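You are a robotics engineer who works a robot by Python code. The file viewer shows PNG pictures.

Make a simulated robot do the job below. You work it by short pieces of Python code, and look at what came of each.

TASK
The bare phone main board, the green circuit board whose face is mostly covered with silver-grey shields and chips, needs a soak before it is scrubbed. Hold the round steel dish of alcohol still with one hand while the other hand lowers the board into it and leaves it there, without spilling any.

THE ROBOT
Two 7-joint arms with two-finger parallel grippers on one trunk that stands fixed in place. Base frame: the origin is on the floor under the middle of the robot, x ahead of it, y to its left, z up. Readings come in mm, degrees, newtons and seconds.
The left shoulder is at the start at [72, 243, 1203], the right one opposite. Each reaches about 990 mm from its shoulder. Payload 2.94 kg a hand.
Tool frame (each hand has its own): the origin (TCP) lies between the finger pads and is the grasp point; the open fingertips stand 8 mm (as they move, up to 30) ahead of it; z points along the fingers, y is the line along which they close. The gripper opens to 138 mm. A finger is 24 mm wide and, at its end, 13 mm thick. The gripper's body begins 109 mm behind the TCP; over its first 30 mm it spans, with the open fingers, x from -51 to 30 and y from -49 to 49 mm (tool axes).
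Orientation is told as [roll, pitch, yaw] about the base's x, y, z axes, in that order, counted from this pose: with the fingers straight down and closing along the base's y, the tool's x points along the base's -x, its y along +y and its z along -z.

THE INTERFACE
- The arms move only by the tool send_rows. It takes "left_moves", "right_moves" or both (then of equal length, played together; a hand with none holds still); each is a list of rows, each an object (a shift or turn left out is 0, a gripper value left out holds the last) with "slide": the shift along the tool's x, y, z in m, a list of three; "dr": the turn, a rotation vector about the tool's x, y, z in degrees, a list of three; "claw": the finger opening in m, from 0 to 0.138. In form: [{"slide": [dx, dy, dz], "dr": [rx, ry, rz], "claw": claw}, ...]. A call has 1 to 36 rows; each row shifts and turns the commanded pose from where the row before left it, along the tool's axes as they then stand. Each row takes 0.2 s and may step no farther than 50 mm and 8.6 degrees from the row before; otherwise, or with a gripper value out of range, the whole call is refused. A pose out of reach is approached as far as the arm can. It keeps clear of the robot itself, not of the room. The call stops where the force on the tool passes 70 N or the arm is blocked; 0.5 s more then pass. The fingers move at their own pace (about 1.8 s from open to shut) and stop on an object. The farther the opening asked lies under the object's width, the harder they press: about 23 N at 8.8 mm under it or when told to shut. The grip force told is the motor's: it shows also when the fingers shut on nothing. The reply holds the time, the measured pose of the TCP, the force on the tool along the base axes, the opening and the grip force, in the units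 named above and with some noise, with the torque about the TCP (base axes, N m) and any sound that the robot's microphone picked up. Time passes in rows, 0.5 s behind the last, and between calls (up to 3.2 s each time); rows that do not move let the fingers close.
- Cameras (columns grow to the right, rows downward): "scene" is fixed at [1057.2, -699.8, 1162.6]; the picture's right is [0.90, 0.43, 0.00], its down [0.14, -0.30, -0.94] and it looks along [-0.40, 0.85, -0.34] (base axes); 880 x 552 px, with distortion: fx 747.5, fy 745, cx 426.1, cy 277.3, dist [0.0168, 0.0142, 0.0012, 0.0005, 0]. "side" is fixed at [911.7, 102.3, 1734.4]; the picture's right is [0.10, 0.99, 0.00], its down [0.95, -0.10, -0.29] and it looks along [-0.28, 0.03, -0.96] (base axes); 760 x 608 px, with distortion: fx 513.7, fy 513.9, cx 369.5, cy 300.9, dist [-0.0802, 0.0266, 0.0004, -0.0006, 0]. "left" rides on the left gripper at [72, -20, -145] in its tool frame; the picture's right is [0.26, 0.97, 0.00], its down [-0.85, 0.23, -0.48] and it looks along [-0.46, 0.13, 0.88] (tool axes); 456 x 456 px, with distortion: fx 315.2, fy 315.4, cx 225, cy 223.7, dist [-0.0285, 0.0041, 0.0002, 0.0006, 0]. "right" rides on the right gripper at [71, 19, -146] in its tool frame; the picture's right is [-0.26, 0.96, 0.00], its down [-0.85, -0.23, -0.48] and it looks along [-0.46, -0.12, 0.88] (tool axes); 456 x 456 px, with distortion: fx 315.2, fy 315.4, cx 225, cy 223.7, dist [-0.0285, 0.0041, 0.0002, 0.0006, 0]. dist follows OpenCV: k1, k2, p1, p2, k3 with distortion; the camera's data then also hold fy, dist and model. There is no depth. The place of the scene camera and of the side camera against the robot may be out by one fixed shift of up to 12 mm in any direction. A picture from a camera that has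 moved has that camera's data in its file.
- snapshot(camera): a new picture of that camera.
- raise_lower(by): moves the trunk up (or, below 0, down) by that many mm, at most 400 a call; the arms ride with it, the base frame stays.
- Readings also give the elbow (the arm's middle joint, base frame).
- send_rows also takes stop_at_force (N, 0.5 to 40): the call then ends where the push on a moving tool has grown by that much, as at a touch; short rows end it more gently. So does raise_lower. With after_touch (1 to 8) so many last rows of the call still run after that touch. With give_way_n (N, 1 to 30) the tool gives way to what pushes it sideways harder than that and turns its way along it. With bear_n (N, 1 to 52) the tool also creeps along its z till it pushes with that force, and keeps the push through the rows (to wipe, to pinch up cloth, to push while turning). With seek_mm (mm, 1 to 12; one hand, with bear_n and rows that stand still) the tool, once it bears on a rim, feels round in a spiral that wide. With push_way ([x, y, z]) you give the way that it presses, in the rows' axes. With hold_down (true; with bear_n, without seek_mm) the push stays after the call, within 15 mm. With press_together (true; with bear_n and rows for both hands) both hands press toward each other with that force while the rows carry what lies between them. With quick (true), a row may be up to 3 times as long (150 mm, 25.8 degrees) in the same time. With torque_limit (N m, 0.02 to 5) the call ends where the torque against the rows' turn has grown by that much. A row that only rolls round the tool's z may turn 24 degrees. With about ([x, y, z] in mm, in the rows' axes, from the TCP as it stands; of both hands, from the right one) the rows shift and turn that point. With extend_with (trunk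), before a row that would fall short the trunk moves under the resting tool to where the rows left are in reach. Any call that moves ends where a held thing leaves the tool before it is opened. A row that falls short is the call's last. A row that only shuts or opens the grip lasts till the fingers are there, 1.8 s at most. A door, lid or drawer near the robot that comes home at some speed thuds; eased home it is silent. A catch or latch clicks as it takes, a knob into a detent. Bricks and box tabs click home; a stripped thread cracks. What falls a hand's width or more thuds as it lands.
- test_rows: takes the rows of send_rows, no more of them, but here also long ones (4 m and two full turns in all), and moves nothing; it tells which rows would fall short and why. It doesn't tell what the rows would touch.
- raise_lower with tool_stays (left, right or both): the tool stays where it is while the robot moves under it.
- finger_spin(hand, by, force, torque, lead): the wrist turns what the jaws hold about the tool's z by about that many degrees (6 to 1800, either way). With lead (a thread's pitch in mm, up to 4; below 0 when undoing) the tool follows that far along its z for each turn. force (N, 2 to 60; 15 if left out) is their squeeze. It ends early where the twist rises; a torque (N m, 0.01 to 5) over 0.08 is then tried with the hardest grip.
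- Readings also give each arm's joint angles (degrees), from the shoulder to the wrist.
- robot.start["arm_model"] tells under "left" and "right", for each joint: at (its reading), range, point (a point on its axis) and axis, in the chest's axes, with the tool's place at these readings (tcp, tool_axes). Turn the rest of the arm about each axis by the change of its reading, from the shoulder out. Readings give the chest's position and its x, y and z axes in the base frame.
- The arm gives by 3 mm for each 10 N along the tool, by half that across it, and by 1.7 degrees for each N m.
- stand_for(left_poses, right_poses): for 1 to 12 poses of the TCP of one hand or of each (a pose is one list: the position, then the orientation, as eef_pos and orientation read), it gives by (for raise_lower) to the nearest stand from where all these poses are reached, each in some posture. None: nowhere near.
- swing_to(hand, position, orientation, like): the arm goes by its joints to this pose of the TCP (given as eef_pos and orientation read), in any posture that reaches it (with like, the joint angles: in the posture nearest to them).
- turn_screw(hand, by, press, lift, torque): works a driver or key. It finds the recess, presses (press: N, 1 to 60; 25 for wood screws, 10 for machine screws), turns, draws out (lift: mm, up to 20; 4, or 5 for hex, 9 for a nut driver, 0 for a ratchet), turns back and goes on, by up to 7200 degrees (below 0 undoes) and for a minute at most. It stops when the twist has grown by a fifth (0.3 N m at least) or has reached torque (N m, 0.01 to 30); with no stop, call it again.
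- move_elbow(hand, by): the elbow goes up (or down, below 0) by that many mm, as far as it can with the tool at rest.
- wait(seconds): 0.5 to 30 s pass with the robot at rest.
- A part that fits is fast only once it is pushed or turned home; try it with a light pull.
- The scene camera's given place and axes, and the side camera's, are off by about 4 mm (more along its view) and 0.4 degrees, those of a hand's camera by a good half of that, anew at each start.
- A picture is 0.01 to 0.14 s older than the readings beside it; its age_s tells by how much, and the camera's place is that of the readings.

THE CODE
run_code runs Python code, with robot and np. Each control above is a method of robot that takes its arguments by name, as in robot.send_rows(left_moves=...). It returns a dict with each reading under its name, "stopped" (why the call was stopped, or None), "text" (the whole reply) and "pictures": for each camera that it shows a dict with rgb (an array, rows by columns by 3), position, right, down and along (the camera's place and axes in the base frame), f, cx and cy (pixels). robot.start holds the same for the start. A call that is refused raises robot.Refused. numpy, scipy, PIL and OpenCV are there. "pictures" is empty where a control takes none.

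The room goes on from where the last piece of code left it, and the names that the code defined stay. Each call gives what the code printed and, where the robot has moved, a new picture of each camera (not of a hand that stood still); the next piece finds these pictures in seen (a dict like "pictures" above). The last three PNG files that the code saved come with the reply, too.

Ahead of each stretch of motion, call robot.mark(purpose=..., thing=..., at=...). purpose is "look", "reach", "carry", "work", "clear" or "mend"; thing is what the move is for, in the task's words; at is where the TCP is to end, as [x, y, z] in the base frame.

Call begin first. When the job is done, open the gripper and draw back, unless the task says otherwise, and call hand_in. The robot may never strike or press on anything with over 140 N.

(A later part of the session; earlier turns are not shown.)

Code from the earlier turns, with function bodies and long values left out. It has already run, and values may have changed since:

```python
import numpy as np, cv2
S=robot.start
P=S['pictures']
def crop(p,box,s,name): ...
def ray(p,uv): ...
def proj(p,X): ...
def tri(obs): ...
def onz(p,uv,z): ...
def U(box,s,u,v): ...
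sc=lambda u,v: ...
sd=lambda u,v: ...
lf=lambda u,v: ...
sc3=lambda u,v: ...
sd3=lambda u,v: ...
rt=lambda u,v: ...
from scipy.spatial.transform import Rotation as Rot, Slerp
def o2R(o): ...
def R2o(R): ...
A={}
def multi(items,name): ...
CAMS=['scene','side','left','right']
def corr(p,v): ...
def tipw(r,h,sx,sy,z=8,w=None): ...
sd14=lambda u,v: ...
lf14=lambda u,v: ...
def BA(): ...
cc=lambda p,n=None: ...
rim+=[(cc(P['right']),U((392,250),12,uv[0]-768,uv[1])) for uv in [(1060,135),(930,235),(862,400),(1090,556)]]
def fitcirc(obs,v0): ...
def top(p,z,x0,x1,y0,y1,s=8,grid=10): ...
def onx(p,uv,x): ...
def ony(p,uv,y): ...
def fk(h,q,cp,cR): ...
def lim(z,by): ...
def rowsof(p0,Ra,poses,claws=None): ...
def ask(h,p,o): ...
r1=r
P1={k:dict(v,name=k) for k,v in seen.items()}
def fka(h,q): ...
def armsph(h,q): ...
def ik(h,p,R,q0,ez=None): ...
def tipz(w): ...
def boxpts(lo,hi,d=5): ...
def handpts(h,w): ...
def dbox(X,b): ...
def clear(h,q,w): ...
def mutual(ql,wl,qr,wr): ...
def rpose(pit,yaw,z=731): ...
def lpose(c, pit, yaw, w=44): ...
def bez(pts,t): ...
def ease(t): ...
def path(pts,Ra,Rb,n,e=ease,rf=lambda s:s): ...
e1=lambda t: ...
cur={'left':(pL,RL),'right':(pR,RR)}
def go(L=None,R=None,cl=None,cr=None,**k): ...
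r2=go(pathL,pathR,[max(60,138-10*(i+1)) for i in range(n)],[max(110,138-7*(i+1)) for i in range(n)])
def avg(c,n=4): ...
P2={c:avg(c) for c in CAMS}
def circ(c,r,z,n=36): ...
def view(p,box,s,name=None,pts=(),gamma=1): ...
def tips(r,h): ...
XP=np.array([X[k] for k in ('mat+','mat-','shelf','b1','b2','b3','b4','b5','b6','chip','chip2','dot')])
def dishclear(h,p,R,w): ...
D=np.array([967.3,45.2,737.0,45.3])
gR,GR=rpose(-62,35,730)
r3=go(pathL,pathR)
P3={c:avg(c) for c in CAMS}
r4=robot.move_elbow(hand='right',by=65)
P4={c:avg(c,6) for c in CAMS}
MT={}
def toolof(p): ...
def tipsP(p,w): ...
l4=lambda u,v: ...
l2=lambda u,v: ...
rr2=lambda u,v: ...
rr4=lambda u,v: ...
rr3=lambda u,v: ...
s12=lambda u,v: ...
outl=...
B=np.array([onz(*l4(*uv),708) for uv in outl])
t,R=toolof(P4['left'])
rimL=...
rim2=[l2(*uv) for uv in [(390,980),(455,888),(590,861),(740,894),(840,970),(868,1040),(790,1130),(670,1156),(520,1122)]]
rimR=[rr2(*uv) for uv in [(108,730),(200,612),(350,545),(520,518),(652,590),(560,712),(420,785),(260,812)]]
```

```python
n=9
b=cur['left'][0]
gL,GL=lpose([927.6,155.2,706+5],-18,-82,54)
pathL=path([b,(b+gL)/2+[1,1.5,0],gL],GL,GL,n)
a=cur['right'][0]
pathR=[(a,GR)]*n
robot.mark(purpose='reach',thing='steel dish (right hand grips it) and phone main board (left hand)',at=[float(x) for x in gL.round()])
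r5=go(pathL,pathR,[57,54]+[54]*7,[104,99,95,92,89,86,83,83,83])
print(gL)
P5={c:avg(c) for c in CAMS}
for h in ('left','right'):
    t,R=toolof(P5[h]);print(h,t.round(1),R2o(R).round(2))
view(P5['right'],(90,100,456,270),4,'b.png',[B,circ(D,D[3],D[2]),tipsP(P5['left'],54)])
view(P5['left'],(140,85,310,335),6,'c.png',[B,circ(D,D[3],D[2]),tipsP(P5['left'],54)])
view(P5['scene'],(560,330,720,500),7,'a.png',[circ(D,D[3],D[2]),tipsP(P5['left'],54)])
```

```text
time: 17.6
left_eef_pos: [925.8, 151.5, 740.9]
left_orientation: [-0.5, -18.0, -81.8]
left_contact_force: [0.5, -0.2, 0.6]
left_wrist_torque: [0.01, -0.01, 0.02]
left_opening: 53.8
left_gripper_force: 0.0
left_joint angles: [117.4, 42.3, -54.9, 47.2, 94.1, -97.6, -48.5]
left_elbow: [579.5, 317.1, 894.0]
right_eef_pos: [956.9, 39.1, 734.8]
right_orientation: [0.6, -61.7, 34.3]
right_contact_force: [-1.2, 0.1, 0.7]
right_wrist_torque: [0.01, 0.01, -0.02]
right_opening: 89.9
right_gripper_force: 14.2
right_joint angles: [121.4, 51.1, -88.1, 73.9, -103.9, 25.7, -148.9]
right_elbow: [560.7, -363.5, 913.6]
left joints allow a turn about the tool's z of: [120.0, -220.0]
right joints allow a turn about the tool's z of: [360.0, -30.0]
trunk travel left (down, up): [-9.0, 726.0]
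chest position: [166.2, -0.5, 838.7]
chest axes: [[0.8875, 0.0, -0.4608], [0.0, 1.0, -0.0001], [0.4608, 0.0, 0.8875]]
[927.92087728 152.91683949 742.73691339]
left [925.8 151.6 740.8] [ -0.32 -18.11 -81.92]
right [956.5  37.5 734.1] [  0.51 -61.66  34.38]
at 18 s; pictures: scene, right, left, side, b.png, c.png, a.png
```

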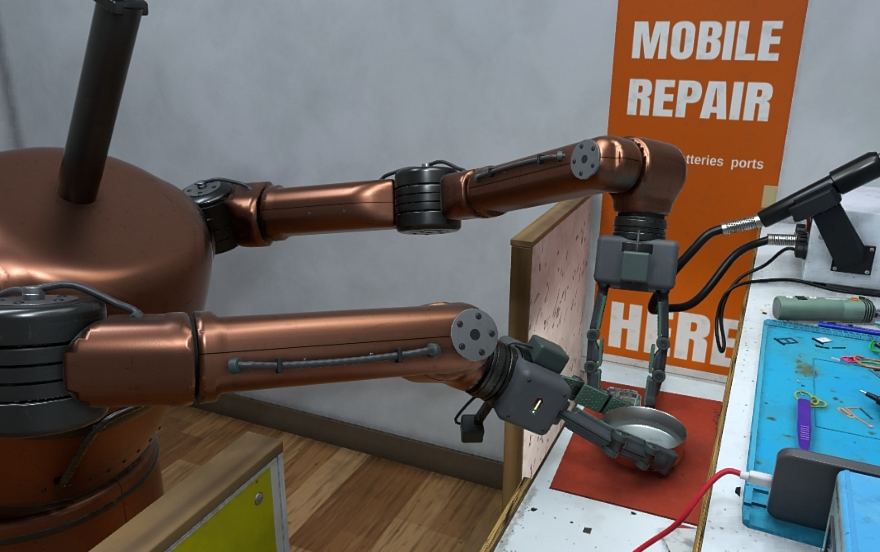

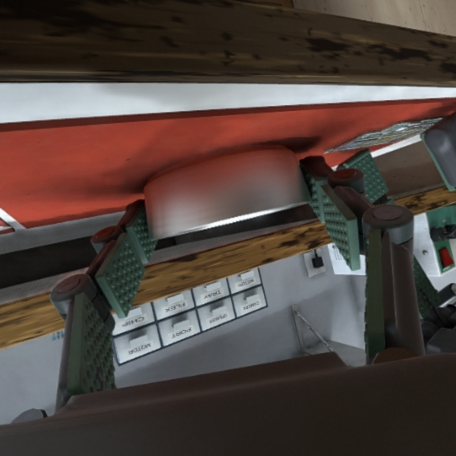

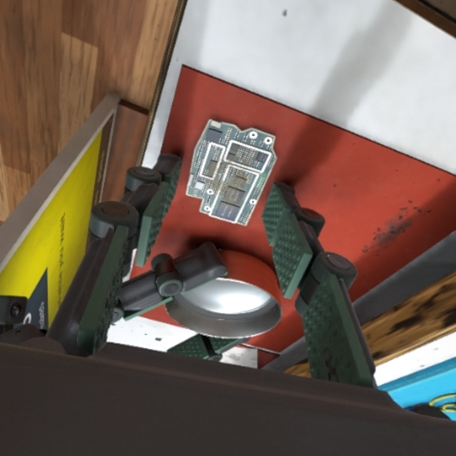

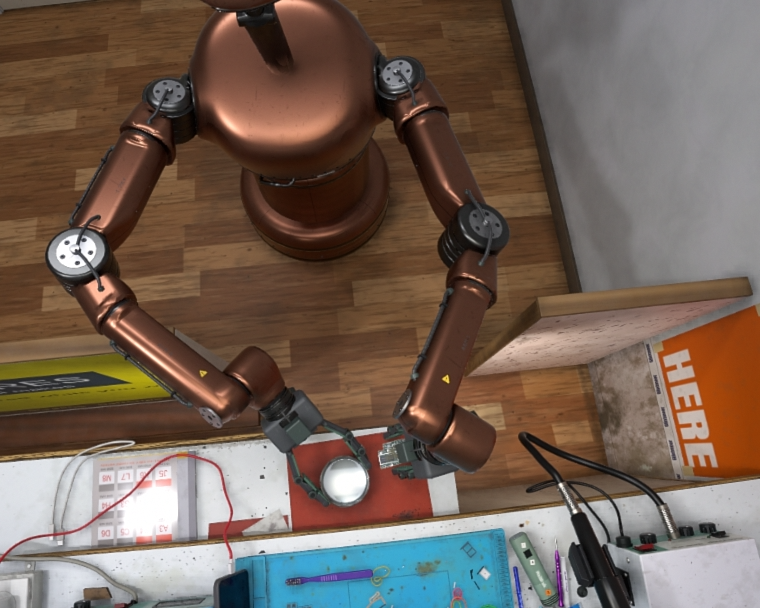

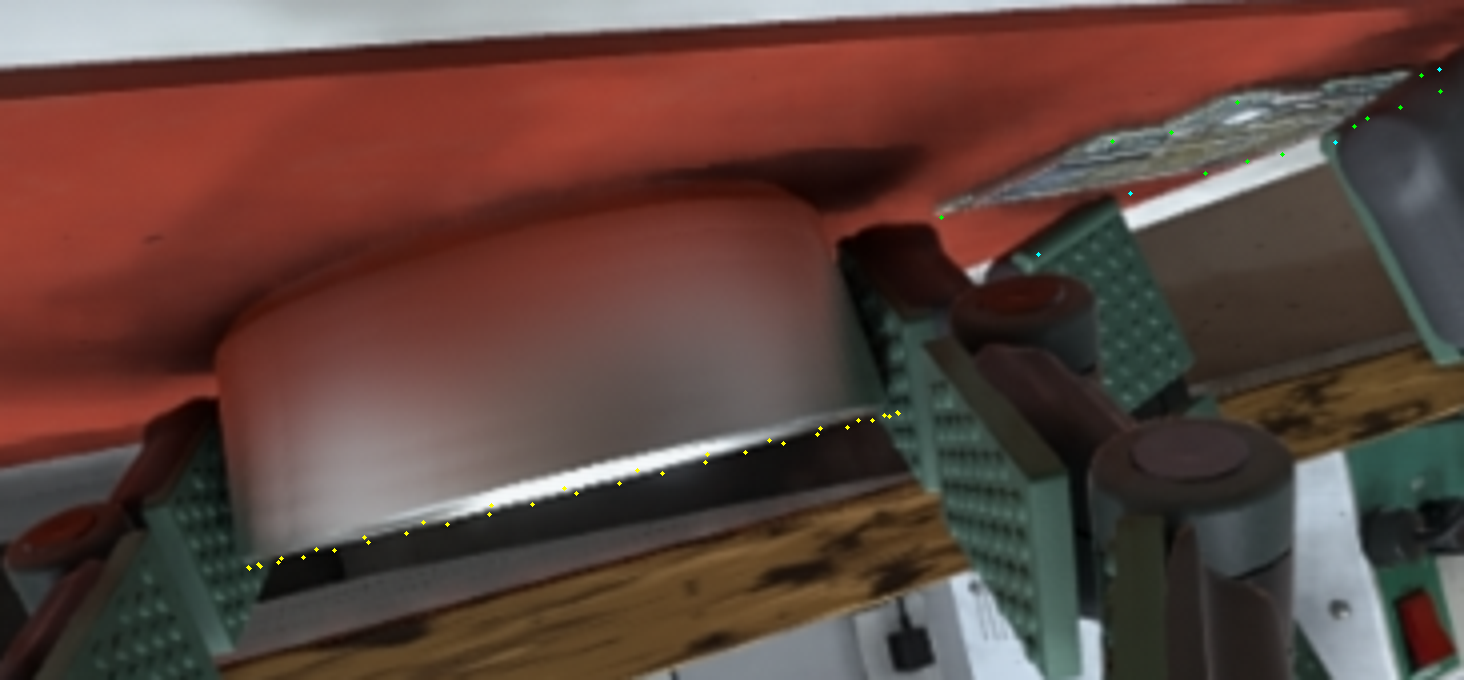

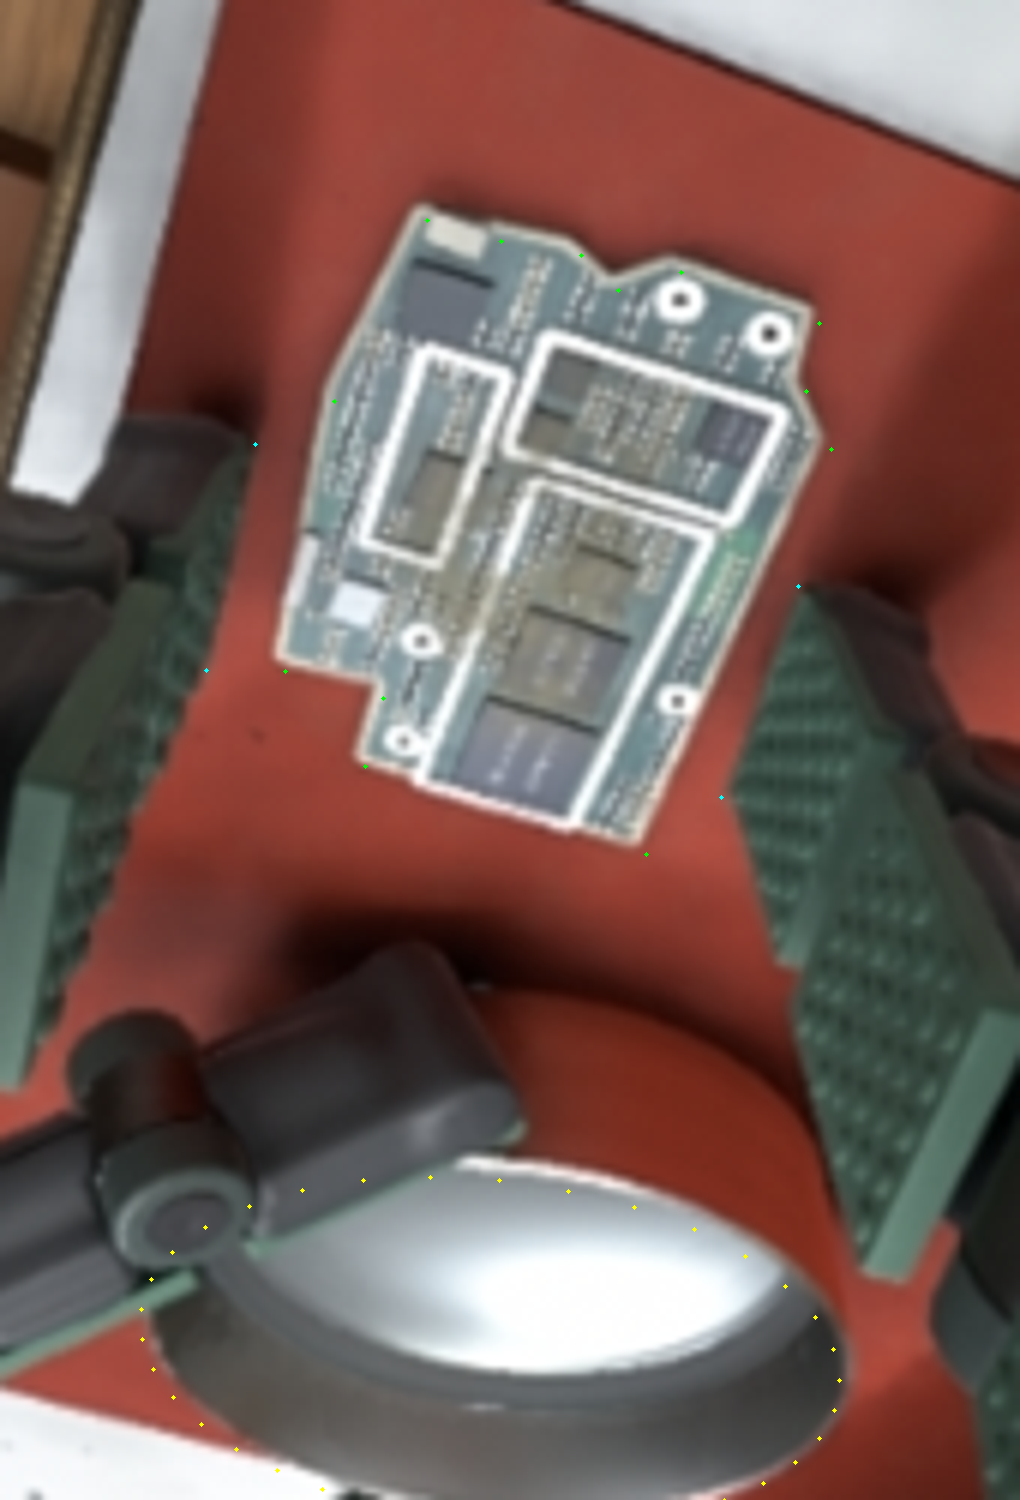

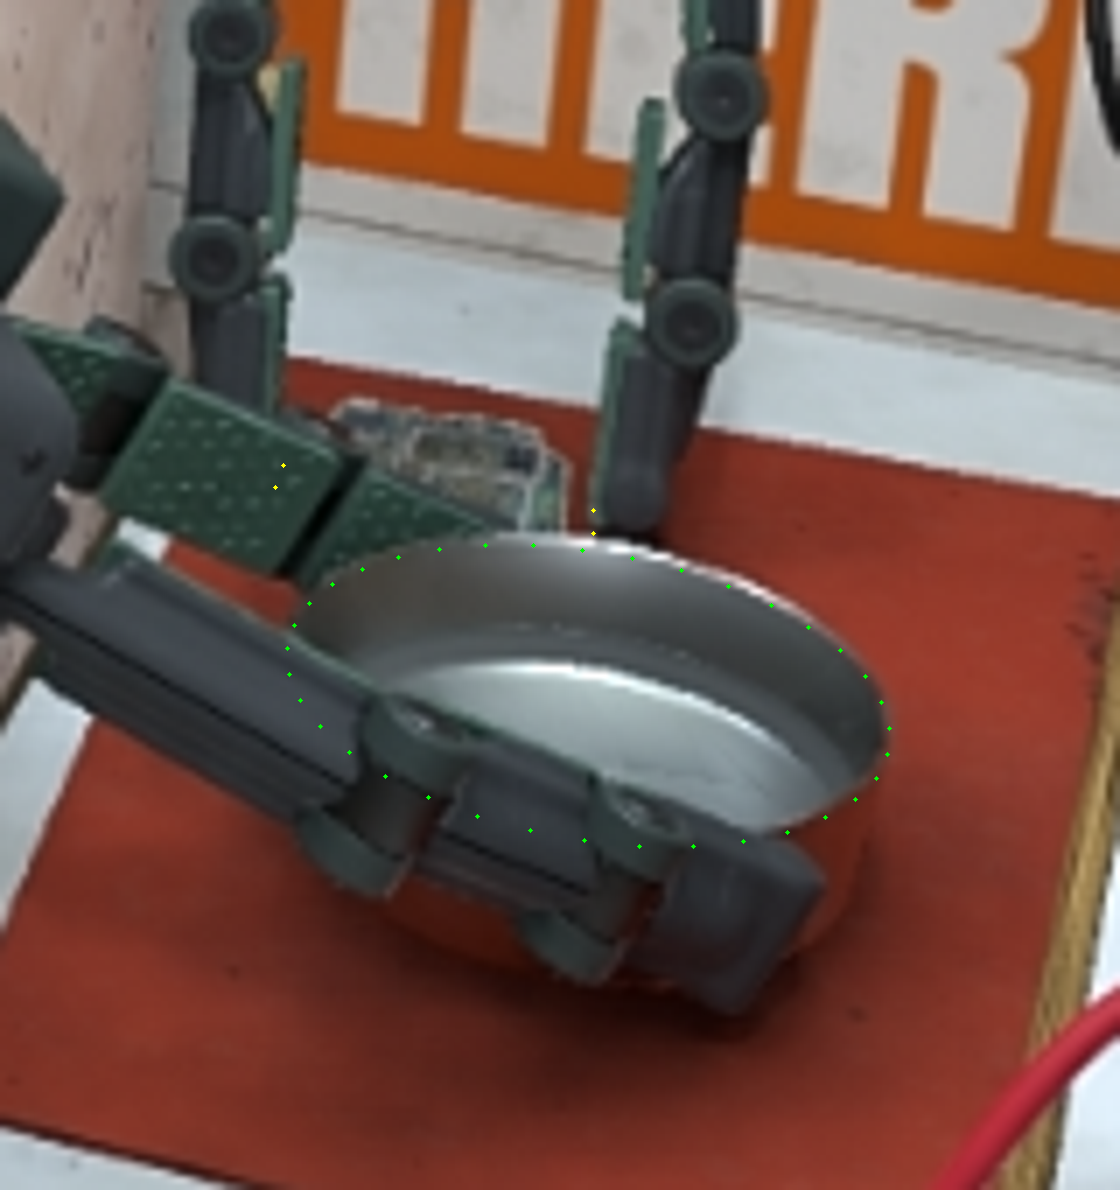

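```python
b=cur['left'][0]
pathL=[(b+np.array([1.1,0.8,0])*min(1,(i+1)/2)+[0,0,-0.8*(i+1)],GL) for i in range(10)]
robot.mark(purpose='reach',thing='phone main board',at=[927,152,737])
r6=go(pathL,None,stop_at_force=2.5)
P6={c:avg(c) for c in CAMS}
for h in ('left','right'):
    t,R=toolof(P6[h]);print(h,t.round(1),R2o(R).round(2))
view(P6['right'],(300,100,456,210),8,'b.png')
view(P6['left'],(140,105,310,265),6,'c.png')
```

```text
time: 19.4
left_eef_pos: [928.7, 153.3, 739.1]
left_orientation: [-0.5, -18.0, -81.8]
left_contact_force: [-0.5, -0.6, 1.5]
left_wrist_torque: [0.0, -0.01, 0.03]
left_opening: 53.8
left_gripper_force: 0.1
left_joint angles: [117.4, 42.0, -54.9, 46.3, 93.8, -97.5, -49.1]
left_elbow: [580.2, 313.4, 896.0]
right_eef_pos: [958.3, 39.7, 735.4]
right_orientation: [0.7, -61.7, 34.3]
right_contact_force: [1.1, 0.7, 0.2]
right_wrist_torque: [-0.01, -0.02, -0.01]
right_opening: 89.9
right_gripper_force: 13.5
right_joint angles: [121.4, 51.2, -88.1, 74.0, -103.9, 25.7, -148.9]
right_elbow: [566.7, -362.8, 916.8]
left joints allow a turn about the tool's z of: [120.0, -220.0]
trunk travel left (down, up): [-10.0, 725.0]
chest position: [166.2, -0.5, 838.7]
chest axes: [[0.8875, 0.0, -0.4607], [0.0, 1.0, 0.0], [0.4607, 0.0, 0.8875]]
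stopped in row 6 (left hand): the force on the tool changed by as much as was asked; the commanded pose now lies on the row's line, as far along as the tool got
left [926.6 153.  739.4] [ -0.35 -18.16 -81.82]
right [956.6  39.  734.7] [  0.45 -61.62  34.48]
at 19 s; pictures: scene, side, b.png, c.png
```

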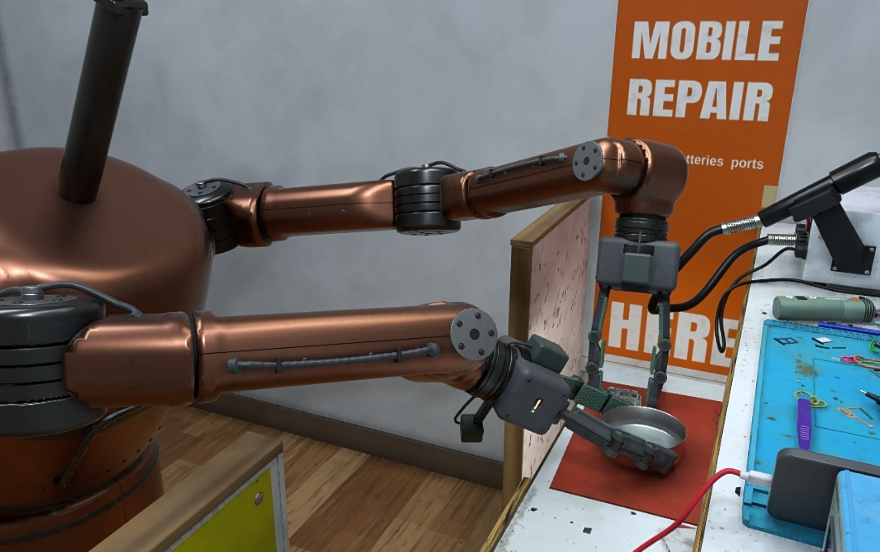

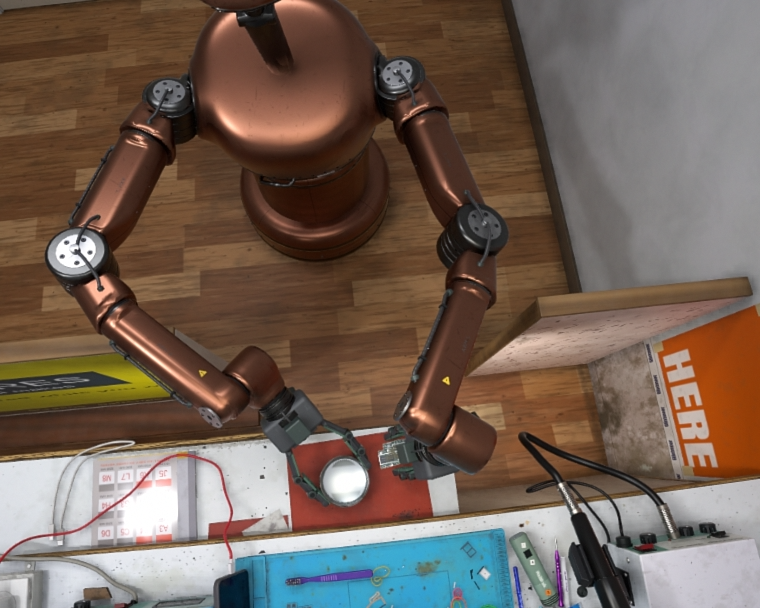

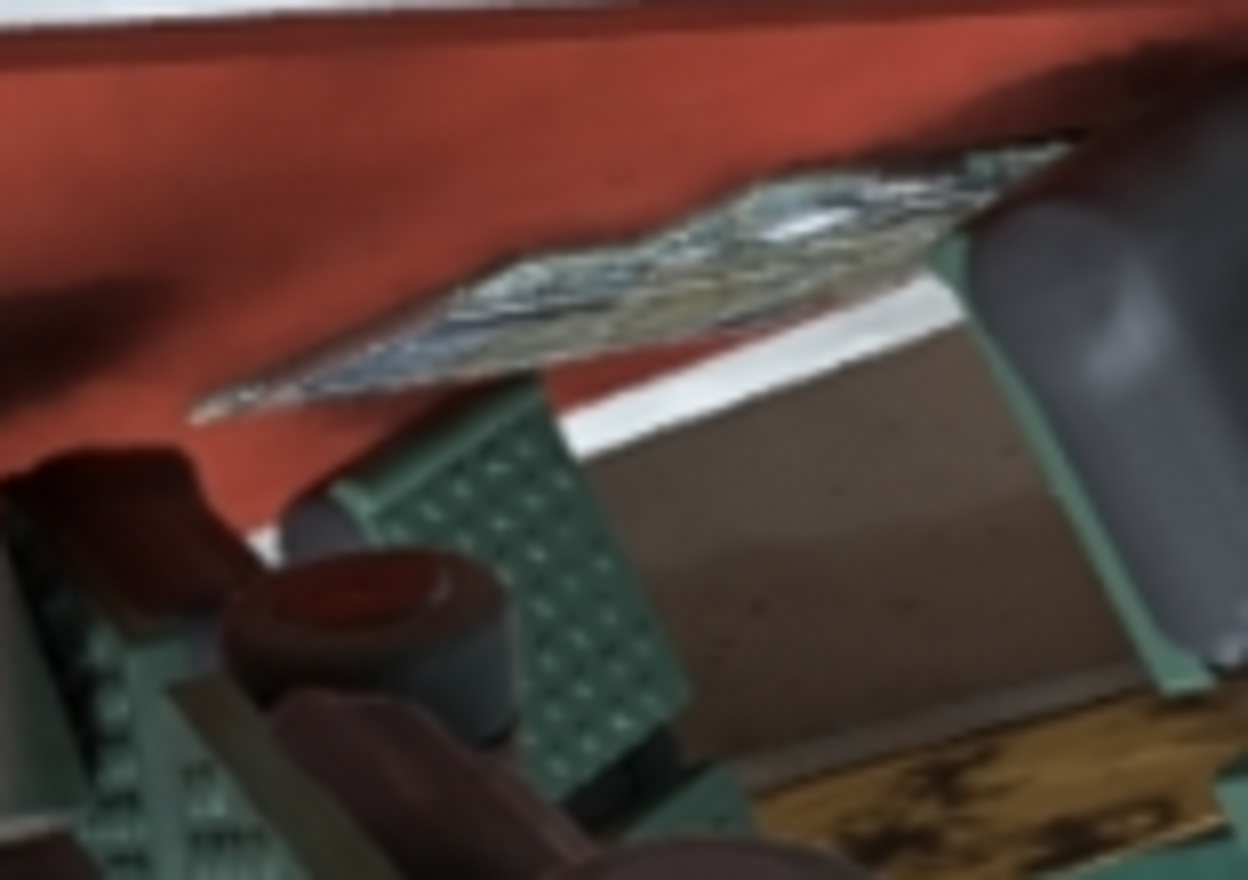

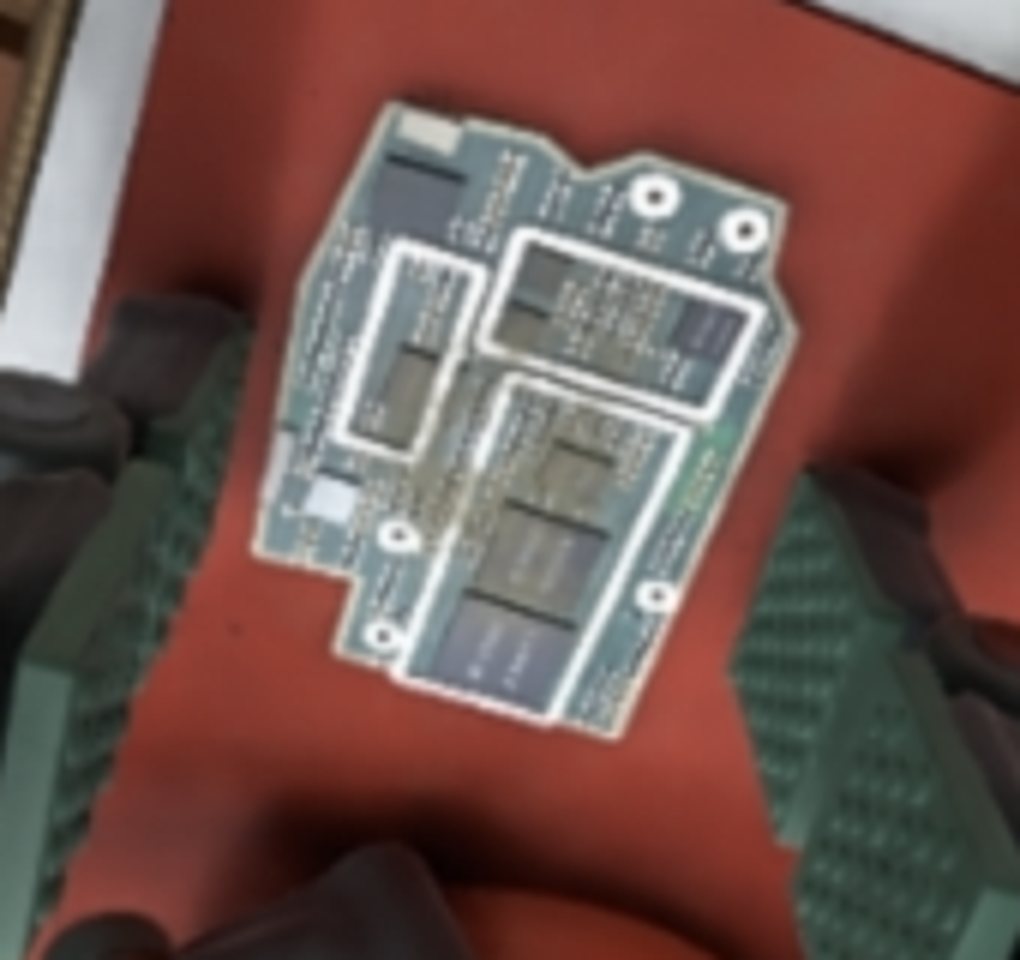

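```python
cur['left']=(np.array([929.0,153.7,739.8]),GL)
robot.mark(purpose='reach',thing='phone main board',at=[927,153,739])
r7=go([cur['left']]*7,None,[50,47,44,41,38,38,38])
P7={c:avg(c) for c in ('left','right')}
for h in ('left','right'):
    t,R=toolof(P7[h]);print(h,t.round(1),R2o(R).round(2))
view(P7['right'],(300,100,456,210),8,'b.png')
view(P7['left'],(140,105,310,265),6,'c.png')
```

```text
time: 21.2
left_eef_pos: [926.9, 152.7, 740.2]
left_orientation: [-0.5, -18.0, -81.8]
left_contact_force: [-1.4, 0.4, 2.1]
left_mean force: [-0.22, 0.17, 1.54]
left_wrist_torque: [0.0, -0.02, -0.01]
left_opening: 44.6
left_gripper_force: 13.0
left_joint angles: [117.4, 42.0, -54.8, 46.5, 93.8, -97.6, -49.0]
left_elbow: [579.9, 315.1, 891.9]
right_eef_pos: [958.2, 39.8, 735.7]
right_orientation: [0.6, -61.7, 34.3]
right_contact_force: [0.7, -0.2, -0.1]
right_mean force: [-0.04, -0.07, 0.11]
right_wrist_torque: [0.01, 0.01, 0.0]
right_opening: 89.9
right_gripper_force: 13.9
right_joint angles: [121.4, 51.2, -88.1, 73.9, -103.9, 25.7, -148.9]
right_elbow: [566.7, -362.8, 916.8]
left joints allow a turn about the tool's z of: [120.0, -220.0]
trunk travel left (down, up): [-10.0, 725.0]
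chest position: [166.0, -0.5, 838.7]
chest axes: [[0.8877, 0.0, -0.4605], [0.0, 1.0, 0.0], [0.4605, 0.0, 0.8877]]
left [926.  152.7 739.7] [ -0.38 -18.13 -81.83]
right [956.4  39.  735.1] [  0.45 -61.63  34.48]
at 21 s; pictures: scene, left, side, b.png, c.png
```

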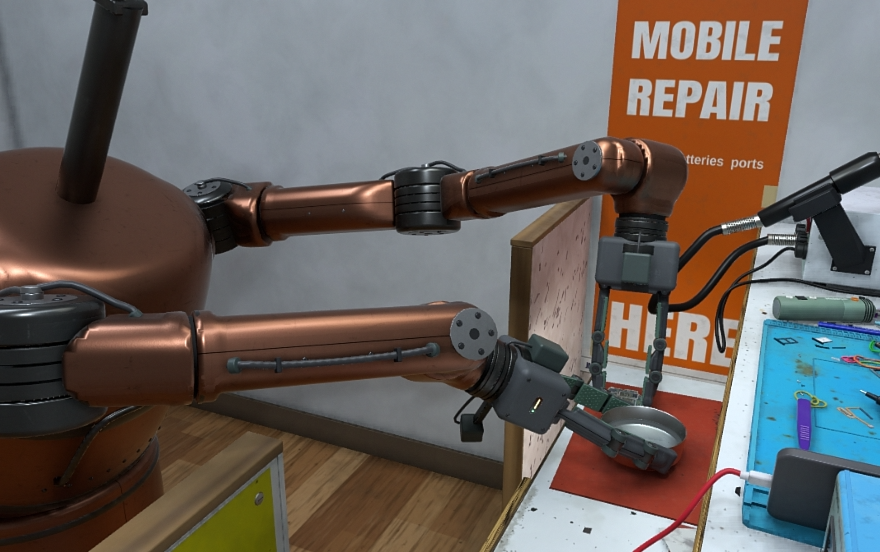

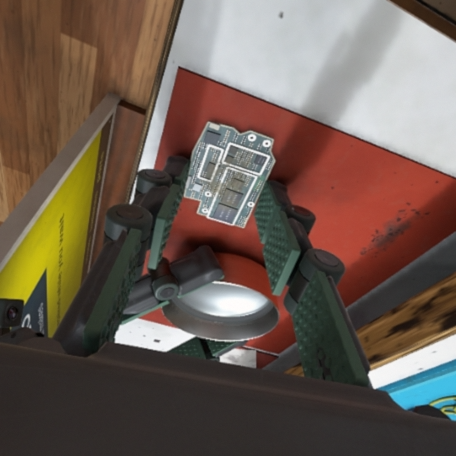

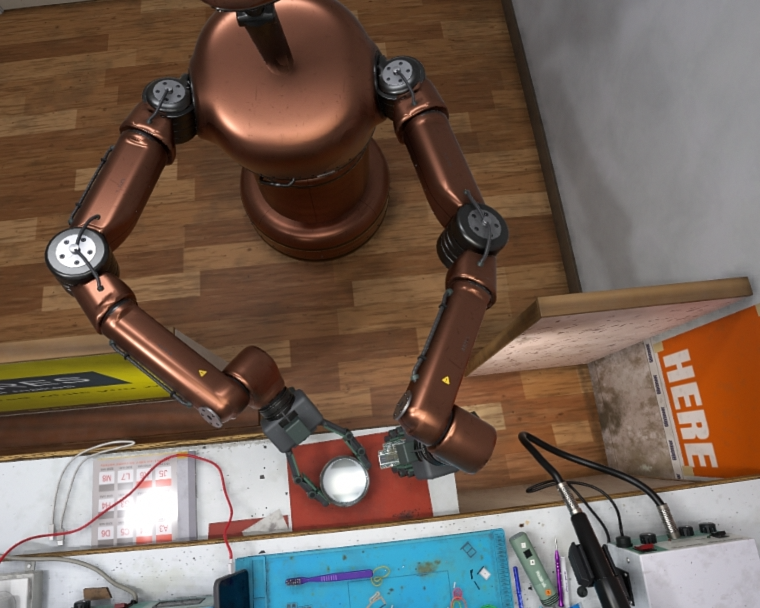

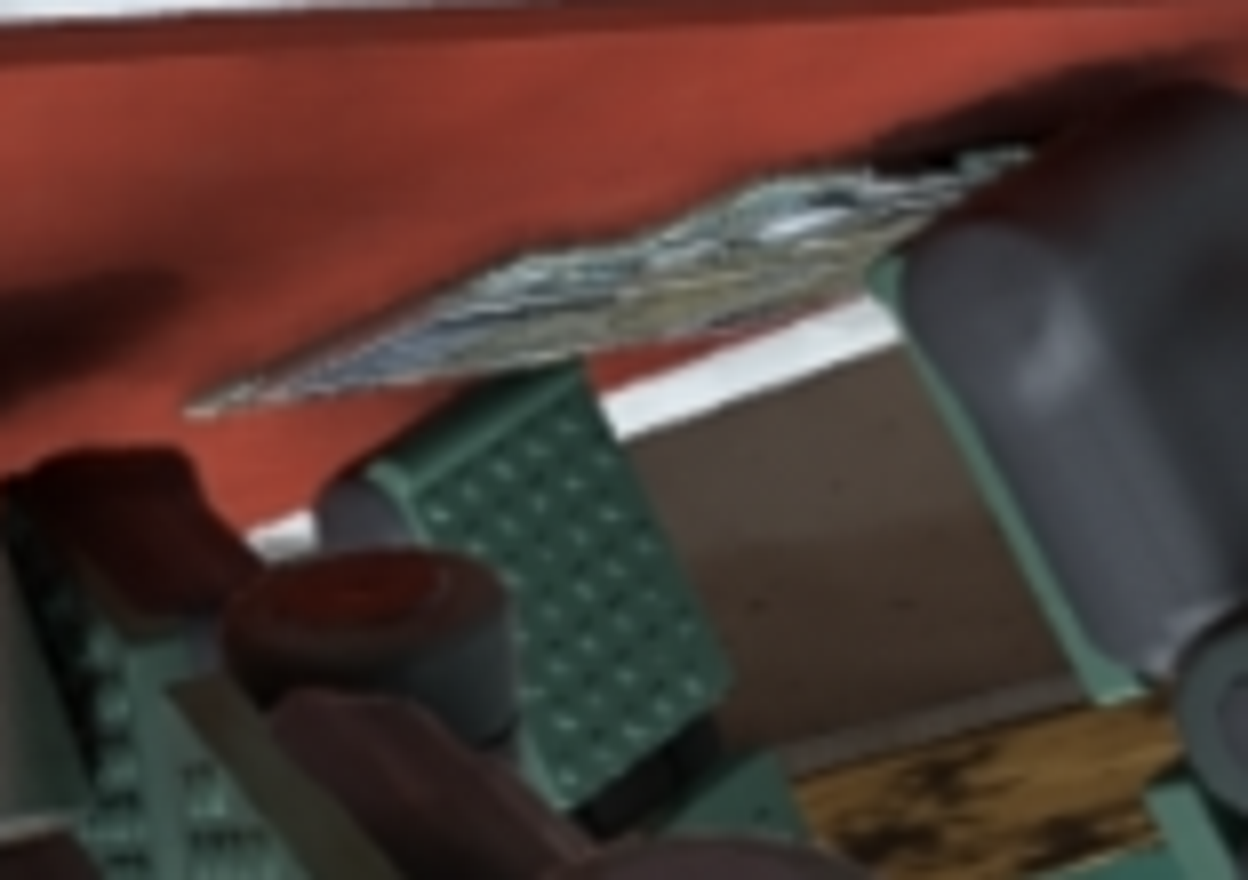

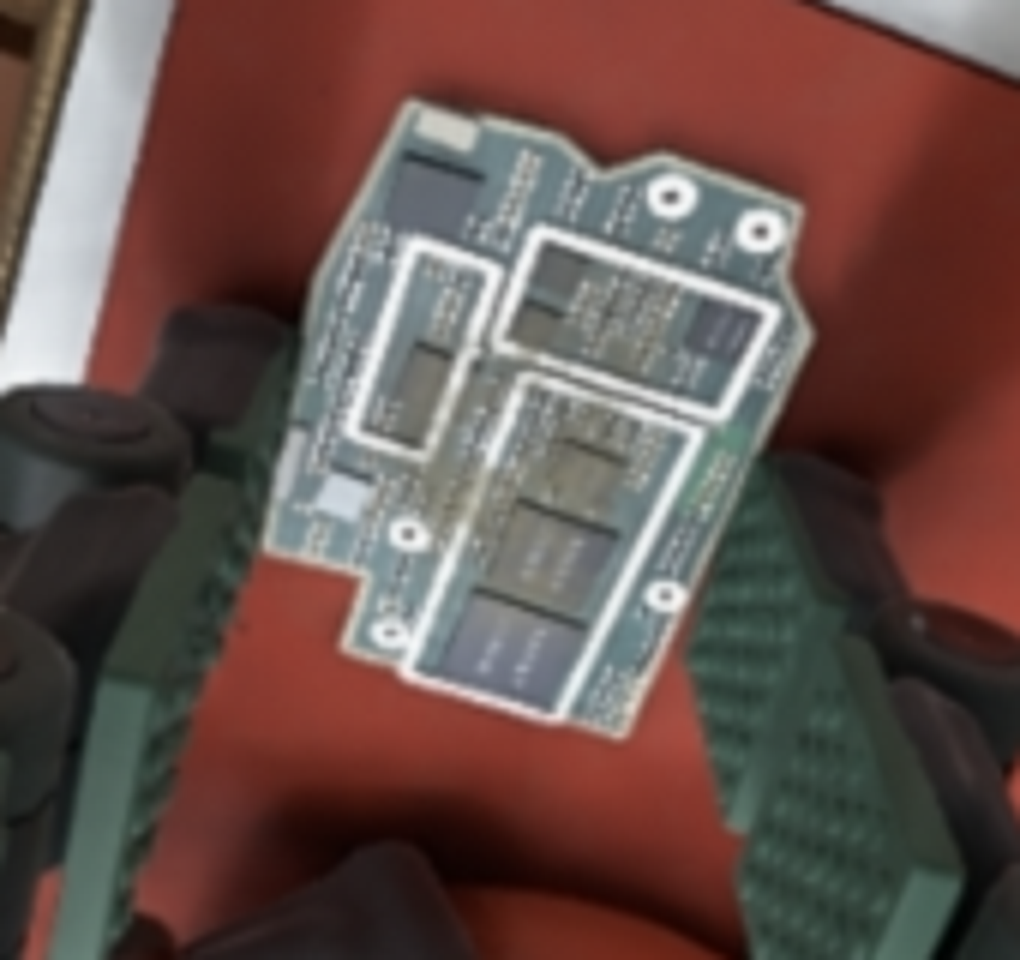

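```python
l7=lambda u,v:(cc(P7['left']),U((140,105),6,u,v))
outl7=[(411,99),(482,117),(560,132),(600,170),(662,152),(804,203),(788,275),(816,338),(626,738),(342,648),(362,575),(265,547),(317,275)]
t7,R7=toolof(P7['left'])
B7=np.array([onz(*l7(*uv),708.3) for uv in outl7]);BT=(B7-t7)@R7
cen,rad=cv2.minEnclosingCircle(B7[:,:2].astype(np.float32));cT=R7.T@(np.r_[cen,708.3]-t7);print(cen,rad,cT,BT[:,1].min(),BT[:,1].max())
b=cur['left'][0]
robot.mark(purpose='carry',thing='phone main board',at=[927,151,766])
r8=go(path([b,b+[0,0,14],b+[1,-2,26]],GL,GL,7))
P8={c:avg(c) for c in CAMS}
for h in ('left','right'):
    t,R=toolof(P8[h]);print(h,t.round(1),R2o(R).round(2))
t,R=toolof(P8['left'])
view(P8['right'],(300,100,456,260),7,'b.png',[t+BT@R.T])
view(P8['left'],(140,105,310,335),6,'c.png',[t+BT@R.T,circ(D,D[3],D[2])])
view(P8['scene'],(560,330,720,500),7,'a.png',[t+BT@R.T])
```

```text
(928.8614501953125, 147.7037353515625) 39.84800720214844 [ 4.66360727  2.36163144 31.53265205] -22.241878758274574 23.2330828754257
time: 23.0
left_eef_pos: [929.3, 151.6, 763.8]
left_orientation: [-0.3, -18.1, -81.8]
left_contact_force: [-0.7, 0.0, -0.9]
left_wrist_torque: [-0.03, 0.01, -0.01]
left_opening: 44.6
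left_gripper_force: 12.9
left_joint angles: [120.4, 40.4, -54.5, 42.0, 93.3, -99.6, -50.4]
left_elbow: [580.0, 298.0, 909.4]
right_eef_pos: [958.3, 39.9, 735.6]
right_orientation: [0.6, -61.7, 34.3]
right_contact_force: [0.1, 0.5, -0.3]
right_wrist_torque: [-0.01, 0.0, -0.01]
right_opening: 89.9
right_gripper_force: 13.9
right_joint angles: [121.5, 51.2, -88.1, 74.0, -103.9, 25.7, -148.9]
right_elbow: [566.7, -362.8, 916.8]
left joints allow a turn about the tool's z of: [120.0, -220.0]
trunk travel left (down, up): [-10.0, 725.0]
chest position: [166.2, -0.4, 838.7]
chest axes: [[0.8876, 0.0, -0.4607], [0.0, 1.0, -0.0001], [0.4607, 0.0001, 0.8876]]
left [929.6 151.4 765.2] [ -0.27 -17.89 -81.86]
right [956.6  39.1 734.9] [  0.45 -61.63  34.49]
at 23 s; pictures: scene, left, side, b.png, c.png, a.png
```

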